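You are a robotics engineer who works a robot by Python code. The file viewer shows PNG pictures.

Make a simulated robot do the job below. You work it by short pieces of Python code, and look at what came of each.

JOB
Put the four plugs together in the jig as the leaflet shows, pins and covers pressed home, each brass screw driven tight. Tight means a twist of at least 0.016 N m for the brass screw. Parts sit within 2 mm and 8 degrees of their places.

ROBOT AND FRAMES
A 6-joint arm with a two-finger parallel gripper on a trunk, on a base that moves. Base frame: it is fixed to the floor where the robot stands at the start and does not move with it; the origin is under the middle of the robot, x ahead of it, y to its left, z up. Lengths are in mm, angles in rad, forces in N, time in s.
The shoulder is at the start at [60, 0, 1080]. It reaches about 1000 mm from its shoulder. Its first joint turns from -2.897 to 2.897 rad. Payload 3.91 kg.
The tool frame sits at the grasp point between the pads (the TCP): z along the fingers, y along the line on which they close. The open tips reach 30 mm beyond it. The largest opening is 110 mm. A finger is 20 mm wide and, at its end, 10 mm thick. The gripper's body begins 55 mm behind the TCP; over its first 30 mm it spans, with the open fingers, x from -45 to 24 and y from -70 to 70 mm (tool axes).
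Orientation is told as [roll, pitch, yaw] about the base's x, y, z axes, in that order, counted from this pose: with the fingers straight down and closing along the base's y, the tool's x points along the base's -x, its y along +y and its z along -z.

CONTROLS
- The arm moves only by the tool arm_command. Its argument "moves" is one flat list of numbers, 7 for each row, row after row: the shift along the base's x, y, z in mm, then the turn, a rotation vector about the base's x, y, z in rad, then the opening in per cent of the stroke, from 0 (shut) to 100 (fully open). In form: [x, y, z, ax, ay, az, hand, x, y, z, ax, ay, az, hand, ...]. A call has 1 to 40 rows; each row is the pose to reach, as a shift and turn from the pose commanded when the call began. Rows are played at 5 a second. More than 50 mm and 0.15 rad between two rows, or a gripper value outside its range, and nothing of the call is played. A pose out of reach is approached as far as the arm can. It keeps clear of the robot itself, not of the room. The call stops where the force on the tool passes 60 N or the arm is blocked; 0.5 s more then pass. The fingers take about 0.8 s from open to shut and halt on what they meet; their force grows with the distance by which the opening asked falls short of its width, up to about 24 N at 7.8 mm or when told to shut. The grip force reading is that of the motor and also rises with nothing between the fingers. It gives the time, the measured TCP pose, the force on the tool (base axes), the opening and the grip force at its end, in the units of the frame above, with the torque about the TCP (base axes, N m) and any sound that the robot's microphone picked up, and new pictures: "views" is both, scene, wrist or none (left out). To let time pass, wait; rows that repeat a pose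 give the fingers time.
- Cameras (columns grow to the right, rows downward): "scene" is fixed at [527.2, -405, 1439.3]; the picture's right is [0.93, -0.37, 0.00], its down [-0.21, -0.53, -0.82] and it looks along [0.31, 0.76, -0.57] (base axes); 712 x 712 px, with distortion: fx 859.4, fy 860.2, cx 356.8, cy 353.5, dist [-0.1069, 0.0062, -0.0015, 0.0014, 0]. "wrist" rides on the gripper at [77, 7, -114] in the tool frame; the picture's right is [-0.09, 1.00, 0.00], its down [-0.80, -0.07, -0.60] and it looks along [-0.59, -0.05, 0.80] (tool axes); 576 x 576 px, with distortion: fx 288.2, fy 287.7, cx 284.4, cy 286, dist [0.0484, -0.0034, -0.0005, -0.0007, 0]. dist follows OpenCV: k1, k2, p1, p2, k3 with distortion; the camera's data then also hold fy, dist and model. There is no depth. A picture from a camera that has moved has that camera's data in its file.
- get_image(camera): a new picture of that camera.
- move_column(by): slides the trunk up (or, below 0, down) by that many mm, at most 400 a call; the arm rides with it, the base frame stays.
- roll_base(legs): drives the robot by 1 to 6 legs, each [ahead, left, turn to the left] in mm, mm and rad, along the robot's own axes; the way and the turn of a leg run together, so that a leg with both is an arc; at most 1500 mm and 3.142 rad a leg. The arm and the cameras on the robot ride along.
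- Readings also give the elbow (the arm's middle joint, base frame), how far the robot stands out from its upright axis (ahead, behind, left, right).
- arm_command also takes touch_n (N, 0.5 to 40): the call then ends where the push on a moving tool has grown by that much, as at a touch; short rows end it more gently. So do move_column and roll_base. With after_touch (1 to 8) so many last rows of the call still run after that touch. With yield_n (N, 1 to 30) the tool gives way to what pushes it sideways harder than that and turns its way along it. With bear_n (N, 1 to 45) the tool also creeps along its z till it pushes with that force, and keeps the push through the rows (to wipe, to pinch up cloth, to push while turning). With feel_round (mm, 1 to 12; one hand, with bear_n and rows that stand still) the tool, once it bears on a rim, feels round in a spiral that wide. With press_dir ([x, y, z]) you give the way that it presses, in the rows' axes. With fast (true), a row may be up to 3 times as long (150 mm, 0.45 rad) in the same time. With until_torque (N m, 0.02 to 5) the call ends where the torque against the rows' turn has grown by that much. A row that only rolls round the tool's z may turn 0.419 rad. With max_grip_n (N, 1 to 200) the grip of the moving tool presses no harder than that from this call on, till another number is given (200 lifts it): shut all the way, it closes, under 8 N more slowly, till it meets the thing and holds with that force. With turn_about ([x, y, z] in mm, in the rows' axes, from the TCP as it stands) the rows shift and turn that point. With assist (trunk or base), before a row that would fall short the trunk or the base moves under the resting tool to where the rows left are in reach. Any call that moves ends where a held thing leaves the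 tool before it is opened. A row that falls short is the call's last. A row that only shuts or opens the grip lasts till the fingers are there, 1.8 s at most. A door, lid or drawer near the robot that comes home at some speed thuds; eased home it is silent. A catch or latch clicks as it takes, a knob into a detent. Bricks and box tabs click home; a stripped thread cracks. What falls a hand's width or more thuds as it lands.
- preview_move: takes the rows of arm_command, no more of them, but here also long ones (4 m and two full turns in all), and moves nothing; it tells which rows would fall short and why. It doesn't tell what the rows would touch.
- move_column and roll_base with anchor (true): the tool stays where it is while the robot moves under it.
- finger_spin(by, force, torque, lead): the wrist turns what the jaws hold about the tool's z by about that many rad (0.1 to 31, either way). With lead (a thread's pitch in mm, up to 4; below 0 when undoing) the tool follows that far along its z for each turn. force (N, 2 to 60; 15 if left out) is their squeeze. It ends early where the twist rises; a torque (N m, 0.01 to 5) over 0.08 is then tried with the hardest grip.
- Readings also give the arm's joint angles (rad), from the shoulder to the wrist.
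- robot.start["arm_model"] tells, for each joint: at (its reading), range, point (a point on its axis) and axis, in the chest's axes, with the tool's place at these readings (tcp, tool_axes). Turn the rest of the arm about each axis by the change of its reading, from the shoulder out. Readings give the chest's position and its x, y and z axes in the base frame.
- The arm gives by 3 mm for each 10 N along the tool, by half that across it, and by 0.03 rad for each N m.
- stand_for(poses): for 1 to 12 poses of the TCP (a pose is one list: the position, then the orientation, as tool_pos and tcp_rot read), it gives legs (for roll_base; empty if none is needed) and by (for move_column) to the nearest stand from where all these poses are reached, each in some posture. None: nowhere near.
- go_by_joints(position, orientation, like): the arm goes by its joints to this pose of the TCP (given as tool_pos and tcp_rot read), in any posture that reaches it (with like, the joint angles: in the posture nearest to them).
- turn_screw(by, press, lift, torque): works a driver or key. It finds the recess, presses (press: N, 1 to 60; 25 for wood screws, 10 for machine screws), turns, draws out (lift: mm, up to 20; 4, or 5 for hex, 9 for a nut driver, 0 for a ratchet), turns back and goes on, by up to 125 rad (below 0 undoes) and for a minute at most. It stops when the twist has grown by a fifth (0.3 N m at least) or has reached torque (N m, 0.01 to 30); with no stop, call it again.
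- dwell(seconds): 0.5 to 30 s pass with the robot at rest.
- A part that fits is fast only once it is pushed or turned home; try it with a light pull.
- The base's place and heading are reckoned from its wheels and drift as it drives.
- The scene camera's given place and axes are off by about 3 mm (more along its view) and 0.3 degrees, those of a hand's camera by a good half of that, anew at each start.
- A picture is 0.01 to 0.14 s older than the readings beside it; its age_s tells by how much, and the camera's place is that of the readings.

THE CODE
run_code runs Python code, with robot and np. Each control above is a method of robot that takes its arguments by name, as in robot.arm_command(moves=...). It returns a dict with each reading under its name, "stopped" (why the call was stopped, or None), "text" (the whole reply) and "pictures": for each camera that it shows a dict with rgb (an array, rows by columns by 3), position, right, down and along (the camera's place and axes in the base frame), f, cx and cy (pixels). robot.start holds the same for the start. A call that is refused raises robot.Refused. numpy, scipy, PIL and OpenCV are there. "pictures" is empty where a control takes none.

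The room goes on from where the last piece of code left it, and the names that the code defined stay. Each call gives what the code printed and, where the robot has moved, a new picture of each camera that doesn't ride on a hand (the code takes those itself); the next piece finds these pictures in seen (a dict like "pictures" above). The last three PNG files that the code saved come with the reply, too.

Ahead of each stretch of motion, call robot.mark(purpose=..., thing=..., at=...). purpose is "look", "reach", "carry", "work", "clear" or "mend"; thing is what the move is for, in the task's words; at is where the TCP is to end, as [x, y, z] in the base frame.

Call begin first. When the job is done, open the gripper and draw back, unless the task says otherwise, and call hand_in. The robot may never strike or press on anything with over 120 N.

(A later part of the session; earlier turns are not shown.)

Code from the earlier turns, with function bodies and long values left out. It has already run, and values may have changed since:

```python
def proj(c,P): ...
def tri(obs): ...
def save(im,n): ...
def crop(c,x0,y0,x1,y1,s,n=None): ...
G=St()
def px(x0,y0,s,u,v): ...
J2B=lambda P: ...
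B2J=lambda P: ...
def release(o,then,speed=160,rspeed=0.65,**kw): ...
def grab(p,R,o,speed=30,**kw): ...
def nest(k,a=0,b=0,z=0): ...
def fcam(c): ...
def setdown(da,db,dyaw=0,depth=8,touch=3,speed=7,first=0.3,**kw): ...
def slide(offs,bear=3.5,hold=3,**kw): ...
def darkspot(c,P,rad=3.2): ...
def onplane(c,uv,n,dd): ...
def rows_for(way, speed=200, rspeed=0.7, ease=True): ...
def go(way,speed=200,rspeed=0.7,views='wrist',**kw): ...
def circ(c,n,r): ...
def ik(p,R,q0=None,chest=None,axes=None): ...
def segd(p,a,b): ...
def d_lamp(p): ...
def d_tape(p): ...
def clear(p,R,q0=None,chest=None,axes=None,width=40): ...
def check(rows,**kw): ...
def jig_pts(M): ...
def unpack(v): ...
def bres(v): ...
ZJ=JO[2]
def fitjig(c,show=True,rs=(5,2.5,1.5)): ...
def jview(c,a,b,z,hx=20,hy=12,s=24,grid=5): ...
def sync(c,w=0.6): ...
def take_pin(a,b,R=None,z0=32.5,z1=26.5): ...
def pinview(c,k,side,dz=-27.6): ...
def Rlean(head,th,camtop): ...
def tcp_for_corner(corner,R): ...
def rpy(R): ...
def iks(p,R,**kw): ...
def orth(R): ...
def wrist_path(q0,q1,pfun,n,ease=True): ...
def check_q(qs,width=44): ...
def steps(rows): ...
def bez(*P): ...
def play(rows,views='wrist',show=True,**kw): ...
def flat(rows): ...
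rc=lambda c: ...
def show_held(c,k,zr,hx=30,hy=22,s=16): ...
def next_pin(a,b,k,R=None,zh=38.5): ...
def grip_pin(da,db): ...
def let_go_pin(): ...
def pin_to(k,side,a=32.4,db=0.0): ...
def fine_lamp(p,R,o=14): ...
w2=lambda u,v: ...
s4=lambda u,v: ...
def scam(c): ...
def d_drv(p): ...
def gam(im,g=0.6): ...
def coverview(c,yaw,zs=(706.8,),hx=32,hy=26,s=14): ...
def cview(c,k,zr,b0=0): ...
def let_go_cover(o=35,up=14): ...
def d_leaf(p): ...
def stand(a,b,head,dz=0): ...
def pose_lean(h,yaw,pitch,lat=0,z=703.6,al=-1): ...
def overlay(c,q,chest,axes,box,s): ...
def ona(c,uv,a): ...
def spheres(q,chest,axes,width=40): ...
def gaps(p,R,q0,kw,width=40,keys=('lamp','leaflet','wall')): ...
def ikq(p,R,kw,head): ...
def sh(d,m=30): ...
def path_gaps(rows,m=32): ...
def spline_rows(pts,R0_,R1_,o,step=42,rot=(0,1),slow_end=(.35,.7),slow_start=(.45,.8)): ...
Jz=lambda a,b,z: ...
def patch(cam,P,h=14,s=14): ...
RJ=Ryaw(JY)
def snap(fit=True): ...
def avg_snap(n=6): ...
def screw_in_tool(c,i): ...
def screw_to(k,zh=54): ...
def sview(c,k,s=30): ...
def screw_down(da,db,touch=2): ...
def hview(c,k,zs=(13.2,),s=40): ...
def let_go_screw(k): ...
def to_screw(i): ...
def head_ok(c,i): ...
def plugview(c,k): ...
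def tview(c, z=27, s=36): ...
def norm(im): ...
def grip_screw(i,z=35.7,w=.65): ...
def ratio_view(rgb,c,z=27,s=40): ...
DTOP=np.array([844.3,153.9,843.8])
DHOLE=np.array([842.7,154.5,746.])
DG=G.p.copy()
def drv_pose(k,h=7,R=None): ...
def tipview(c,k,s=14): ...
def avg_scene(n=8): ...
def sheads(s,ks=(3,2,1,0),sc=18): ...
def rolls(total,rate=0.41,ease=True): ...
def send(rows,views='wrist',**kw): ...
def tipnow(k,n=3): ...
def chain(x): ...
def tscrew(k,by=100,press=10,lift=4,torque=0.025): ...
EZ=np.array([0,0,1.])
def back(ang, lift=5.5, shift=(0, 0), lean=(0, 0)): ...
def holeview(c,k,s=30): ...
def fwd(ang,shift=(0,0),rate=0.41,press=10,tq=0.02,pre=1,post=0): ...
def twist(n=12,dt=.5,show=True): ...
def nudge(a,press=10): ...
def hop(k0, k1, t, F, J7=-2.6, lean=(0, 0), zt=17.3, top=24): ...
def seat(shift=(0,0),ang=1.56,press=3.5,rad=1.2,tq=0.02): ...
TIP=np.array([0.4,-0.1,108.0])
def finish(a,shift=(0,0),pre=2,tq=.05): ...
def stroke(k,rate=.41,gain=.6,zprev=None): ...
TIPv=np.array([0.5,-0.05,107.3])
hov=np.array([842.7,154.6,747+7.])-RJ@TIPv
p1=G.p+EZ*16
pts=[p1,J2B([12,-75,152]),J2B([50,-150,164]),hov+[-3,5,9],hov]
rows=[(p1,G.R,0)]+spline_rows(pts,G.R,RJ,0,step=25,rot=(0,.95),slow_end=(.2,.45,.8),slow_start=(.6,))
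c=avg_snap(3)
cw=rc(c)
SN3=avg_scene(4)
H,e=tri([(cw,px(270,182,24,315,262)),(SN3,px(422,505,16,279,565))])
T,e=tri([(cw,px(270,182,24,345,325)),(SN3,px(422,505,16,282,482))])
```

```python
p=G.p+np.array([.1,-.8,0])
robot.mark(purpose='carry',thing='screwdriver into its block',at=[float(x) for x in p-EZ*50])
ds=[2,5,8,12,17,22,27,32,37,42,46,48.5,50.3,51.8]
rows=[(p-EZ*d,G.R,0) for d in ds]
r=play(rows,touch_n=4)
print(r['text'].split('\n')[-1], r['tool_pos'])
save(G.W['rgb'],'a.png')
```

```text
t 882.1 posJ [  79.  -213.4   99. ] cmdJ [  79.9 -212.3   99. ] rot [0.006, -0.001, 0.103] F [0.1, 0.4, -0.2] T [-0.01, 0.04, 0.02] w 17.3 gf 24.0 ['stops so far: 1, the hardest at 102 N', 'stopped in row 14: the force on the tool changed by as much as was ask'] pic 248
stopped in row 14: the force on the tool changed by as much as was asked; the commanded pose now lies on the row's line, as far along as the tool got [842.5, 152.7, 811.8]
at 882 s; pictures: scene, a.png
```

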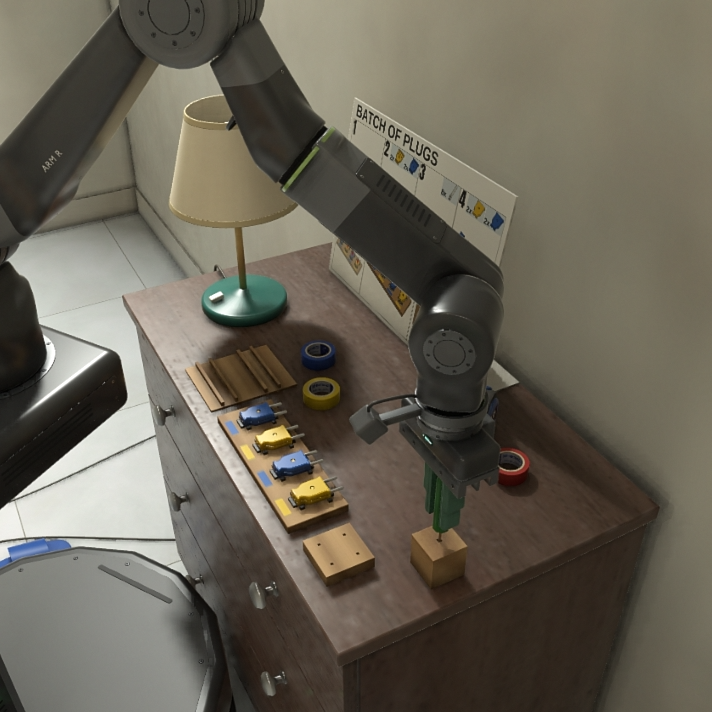

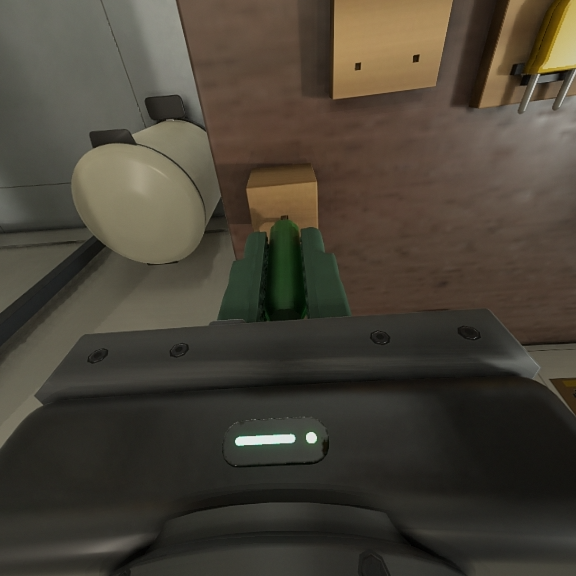

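```python
print(DTOP)
top=float(np.ravel(DTOP)[-1]); zc=top+30+14
end=J2B([10,-30,max(zc-ZJ+10,185)])
robot.mark(purpose='clear',thing='screwdriver',at=[float(x) for x in end])
p=G.p.copy()
rows=[(p,G.R,42),(p+EZ*6,G.R,42),(p+EZ*28,G.R,42),(p+EZ*55,G.R,42)]
pts=[p+EZ*55,np.r_[p[:2],zc]+[-3,5,0],J2B([52,-140,zc-ZJ+14]),end]
rows+=spline_rows(pts,G.R,RJ,60,step=40,slow_start=(.7,),slow_end=(.3,.65))
for q_,R,o in rows: print(B2J(q_).round(1),o)
print(steps(rows))
r=play(rows); c=avg_snap(6); fitjig(c)
save(c['rgb'],'a.png')
```

```text
[844.3 153.9 843.8]
[  79.9 -212.3   99. ] 42
[  79.9 -212.3  105. ] 42
[  79.9 -212.3  127. ] 42
[  79.9 -212.3  154. ] 42
[  76.3 -204.   177.5] 60
[  63.3 -169.9  187.1] 60
[  49.9 -134.5  189.1] 60
[ 36.4 -99.  188.9] 60
[ 22.9 -63.6 187.2] 60
[ 14.1 -40.6 185.7] 60
[ 10. -30. 185.] 60
(np.float64(38.0), np.float64(0.0))
t 885.1 posJ [  7.9 -29.7 184.3] cmdJ [ 10. -30. 185.] rot [0.004, -0.001, 0.101] F [-0.6, -1.2, -0.3] T [-0.02, 0.02, -0.01] w 60.1 gf 0.0 ['stops so far: 1, the hardest at 102 N'] pic 249
jigfit n 229 med 0.088 dp [-1.42 -0.49 -0.69] drot [ 0.0048 -0.001  -0.0053] tcp in jig [  8.58 -30.49 184.33]
at 885 s; pictures: scene, a.png
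```

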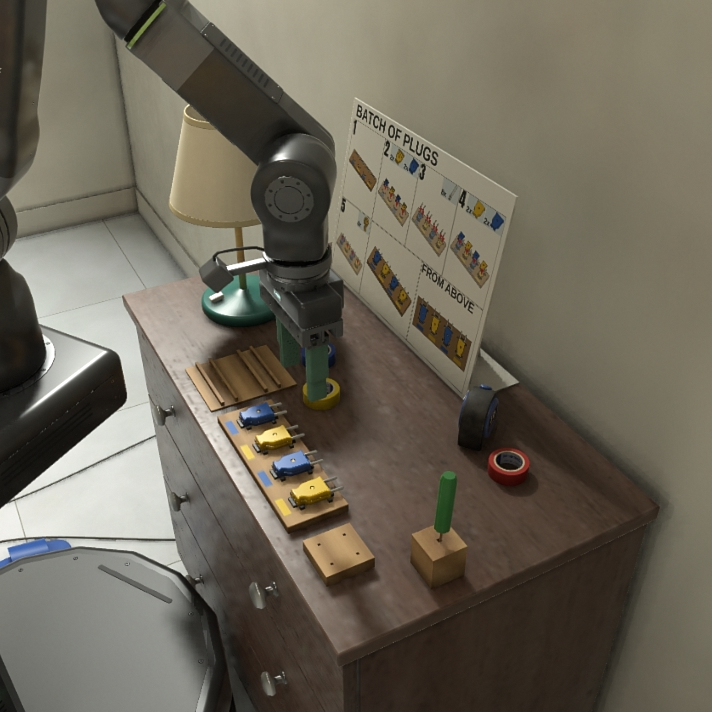

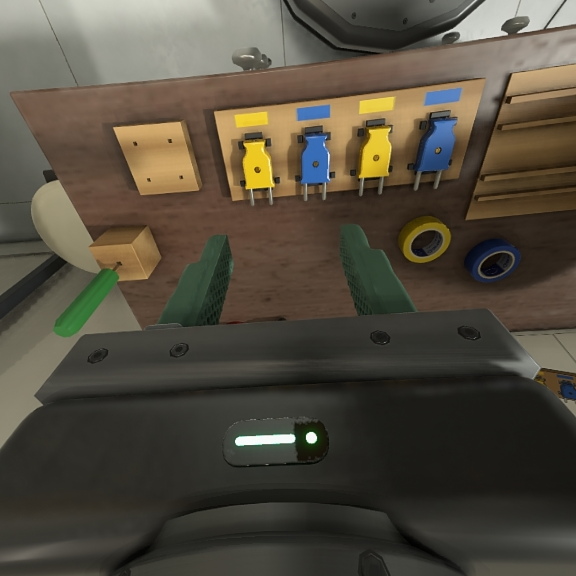

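```python
save(gam(jview(c,3,27.4,12,hx=42,hy=105,s=7,grid=10),.8),'a.png')
SF=avg_scene(8)
save(gam(crop(SF,215,390,360,535,7),.85),'b.png')
save(crop(SF,325,200,490,400,5),'c.png')
```

```text
at 885 s; pictures: a.png, b.png, c.png
```

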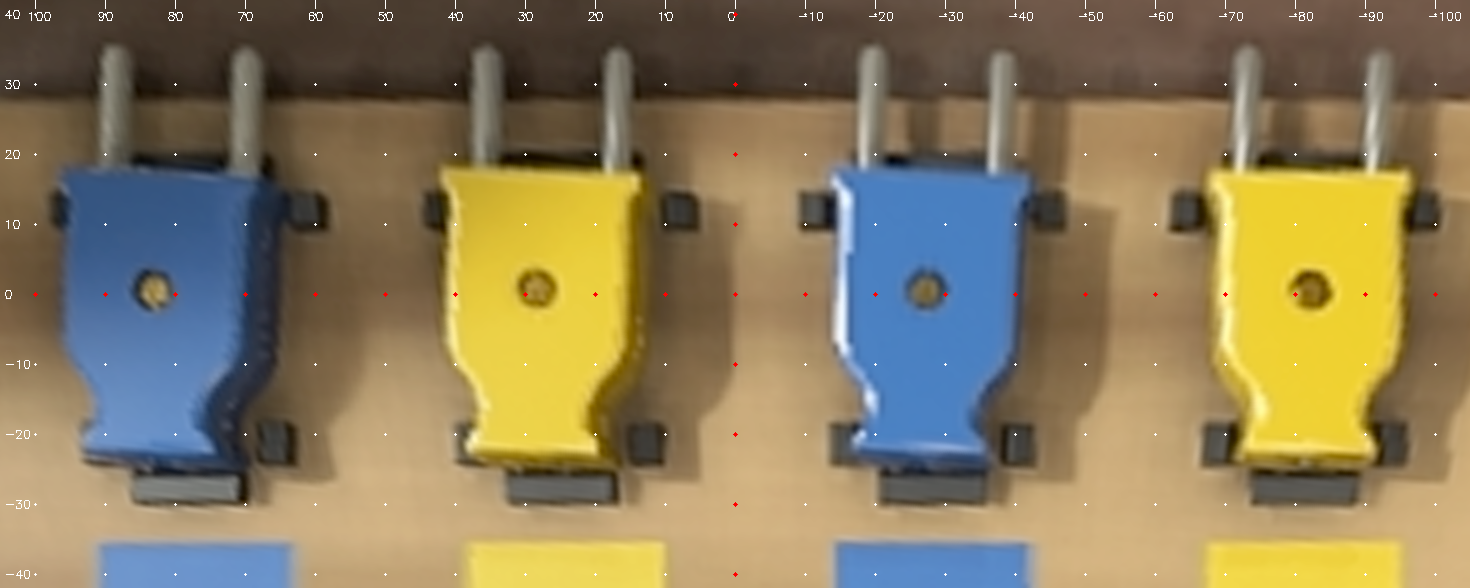

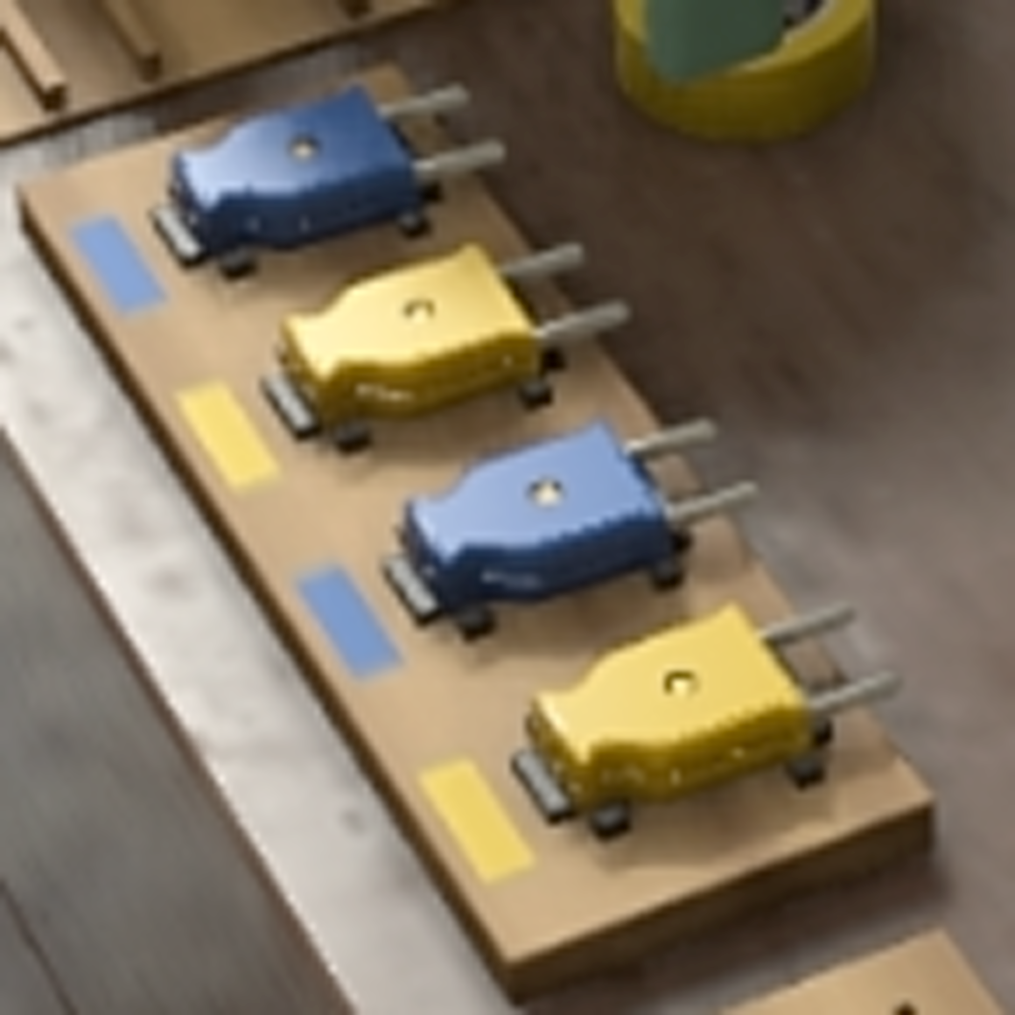

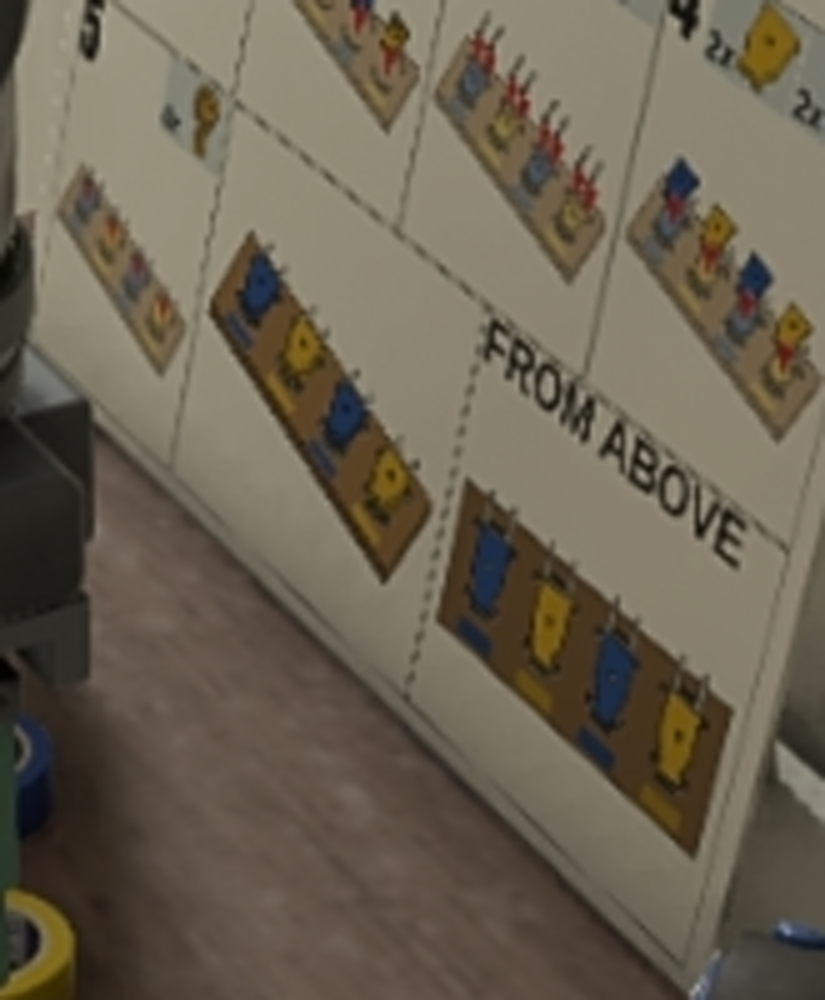

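Request:
hand_in()

```text
Handed in.
```

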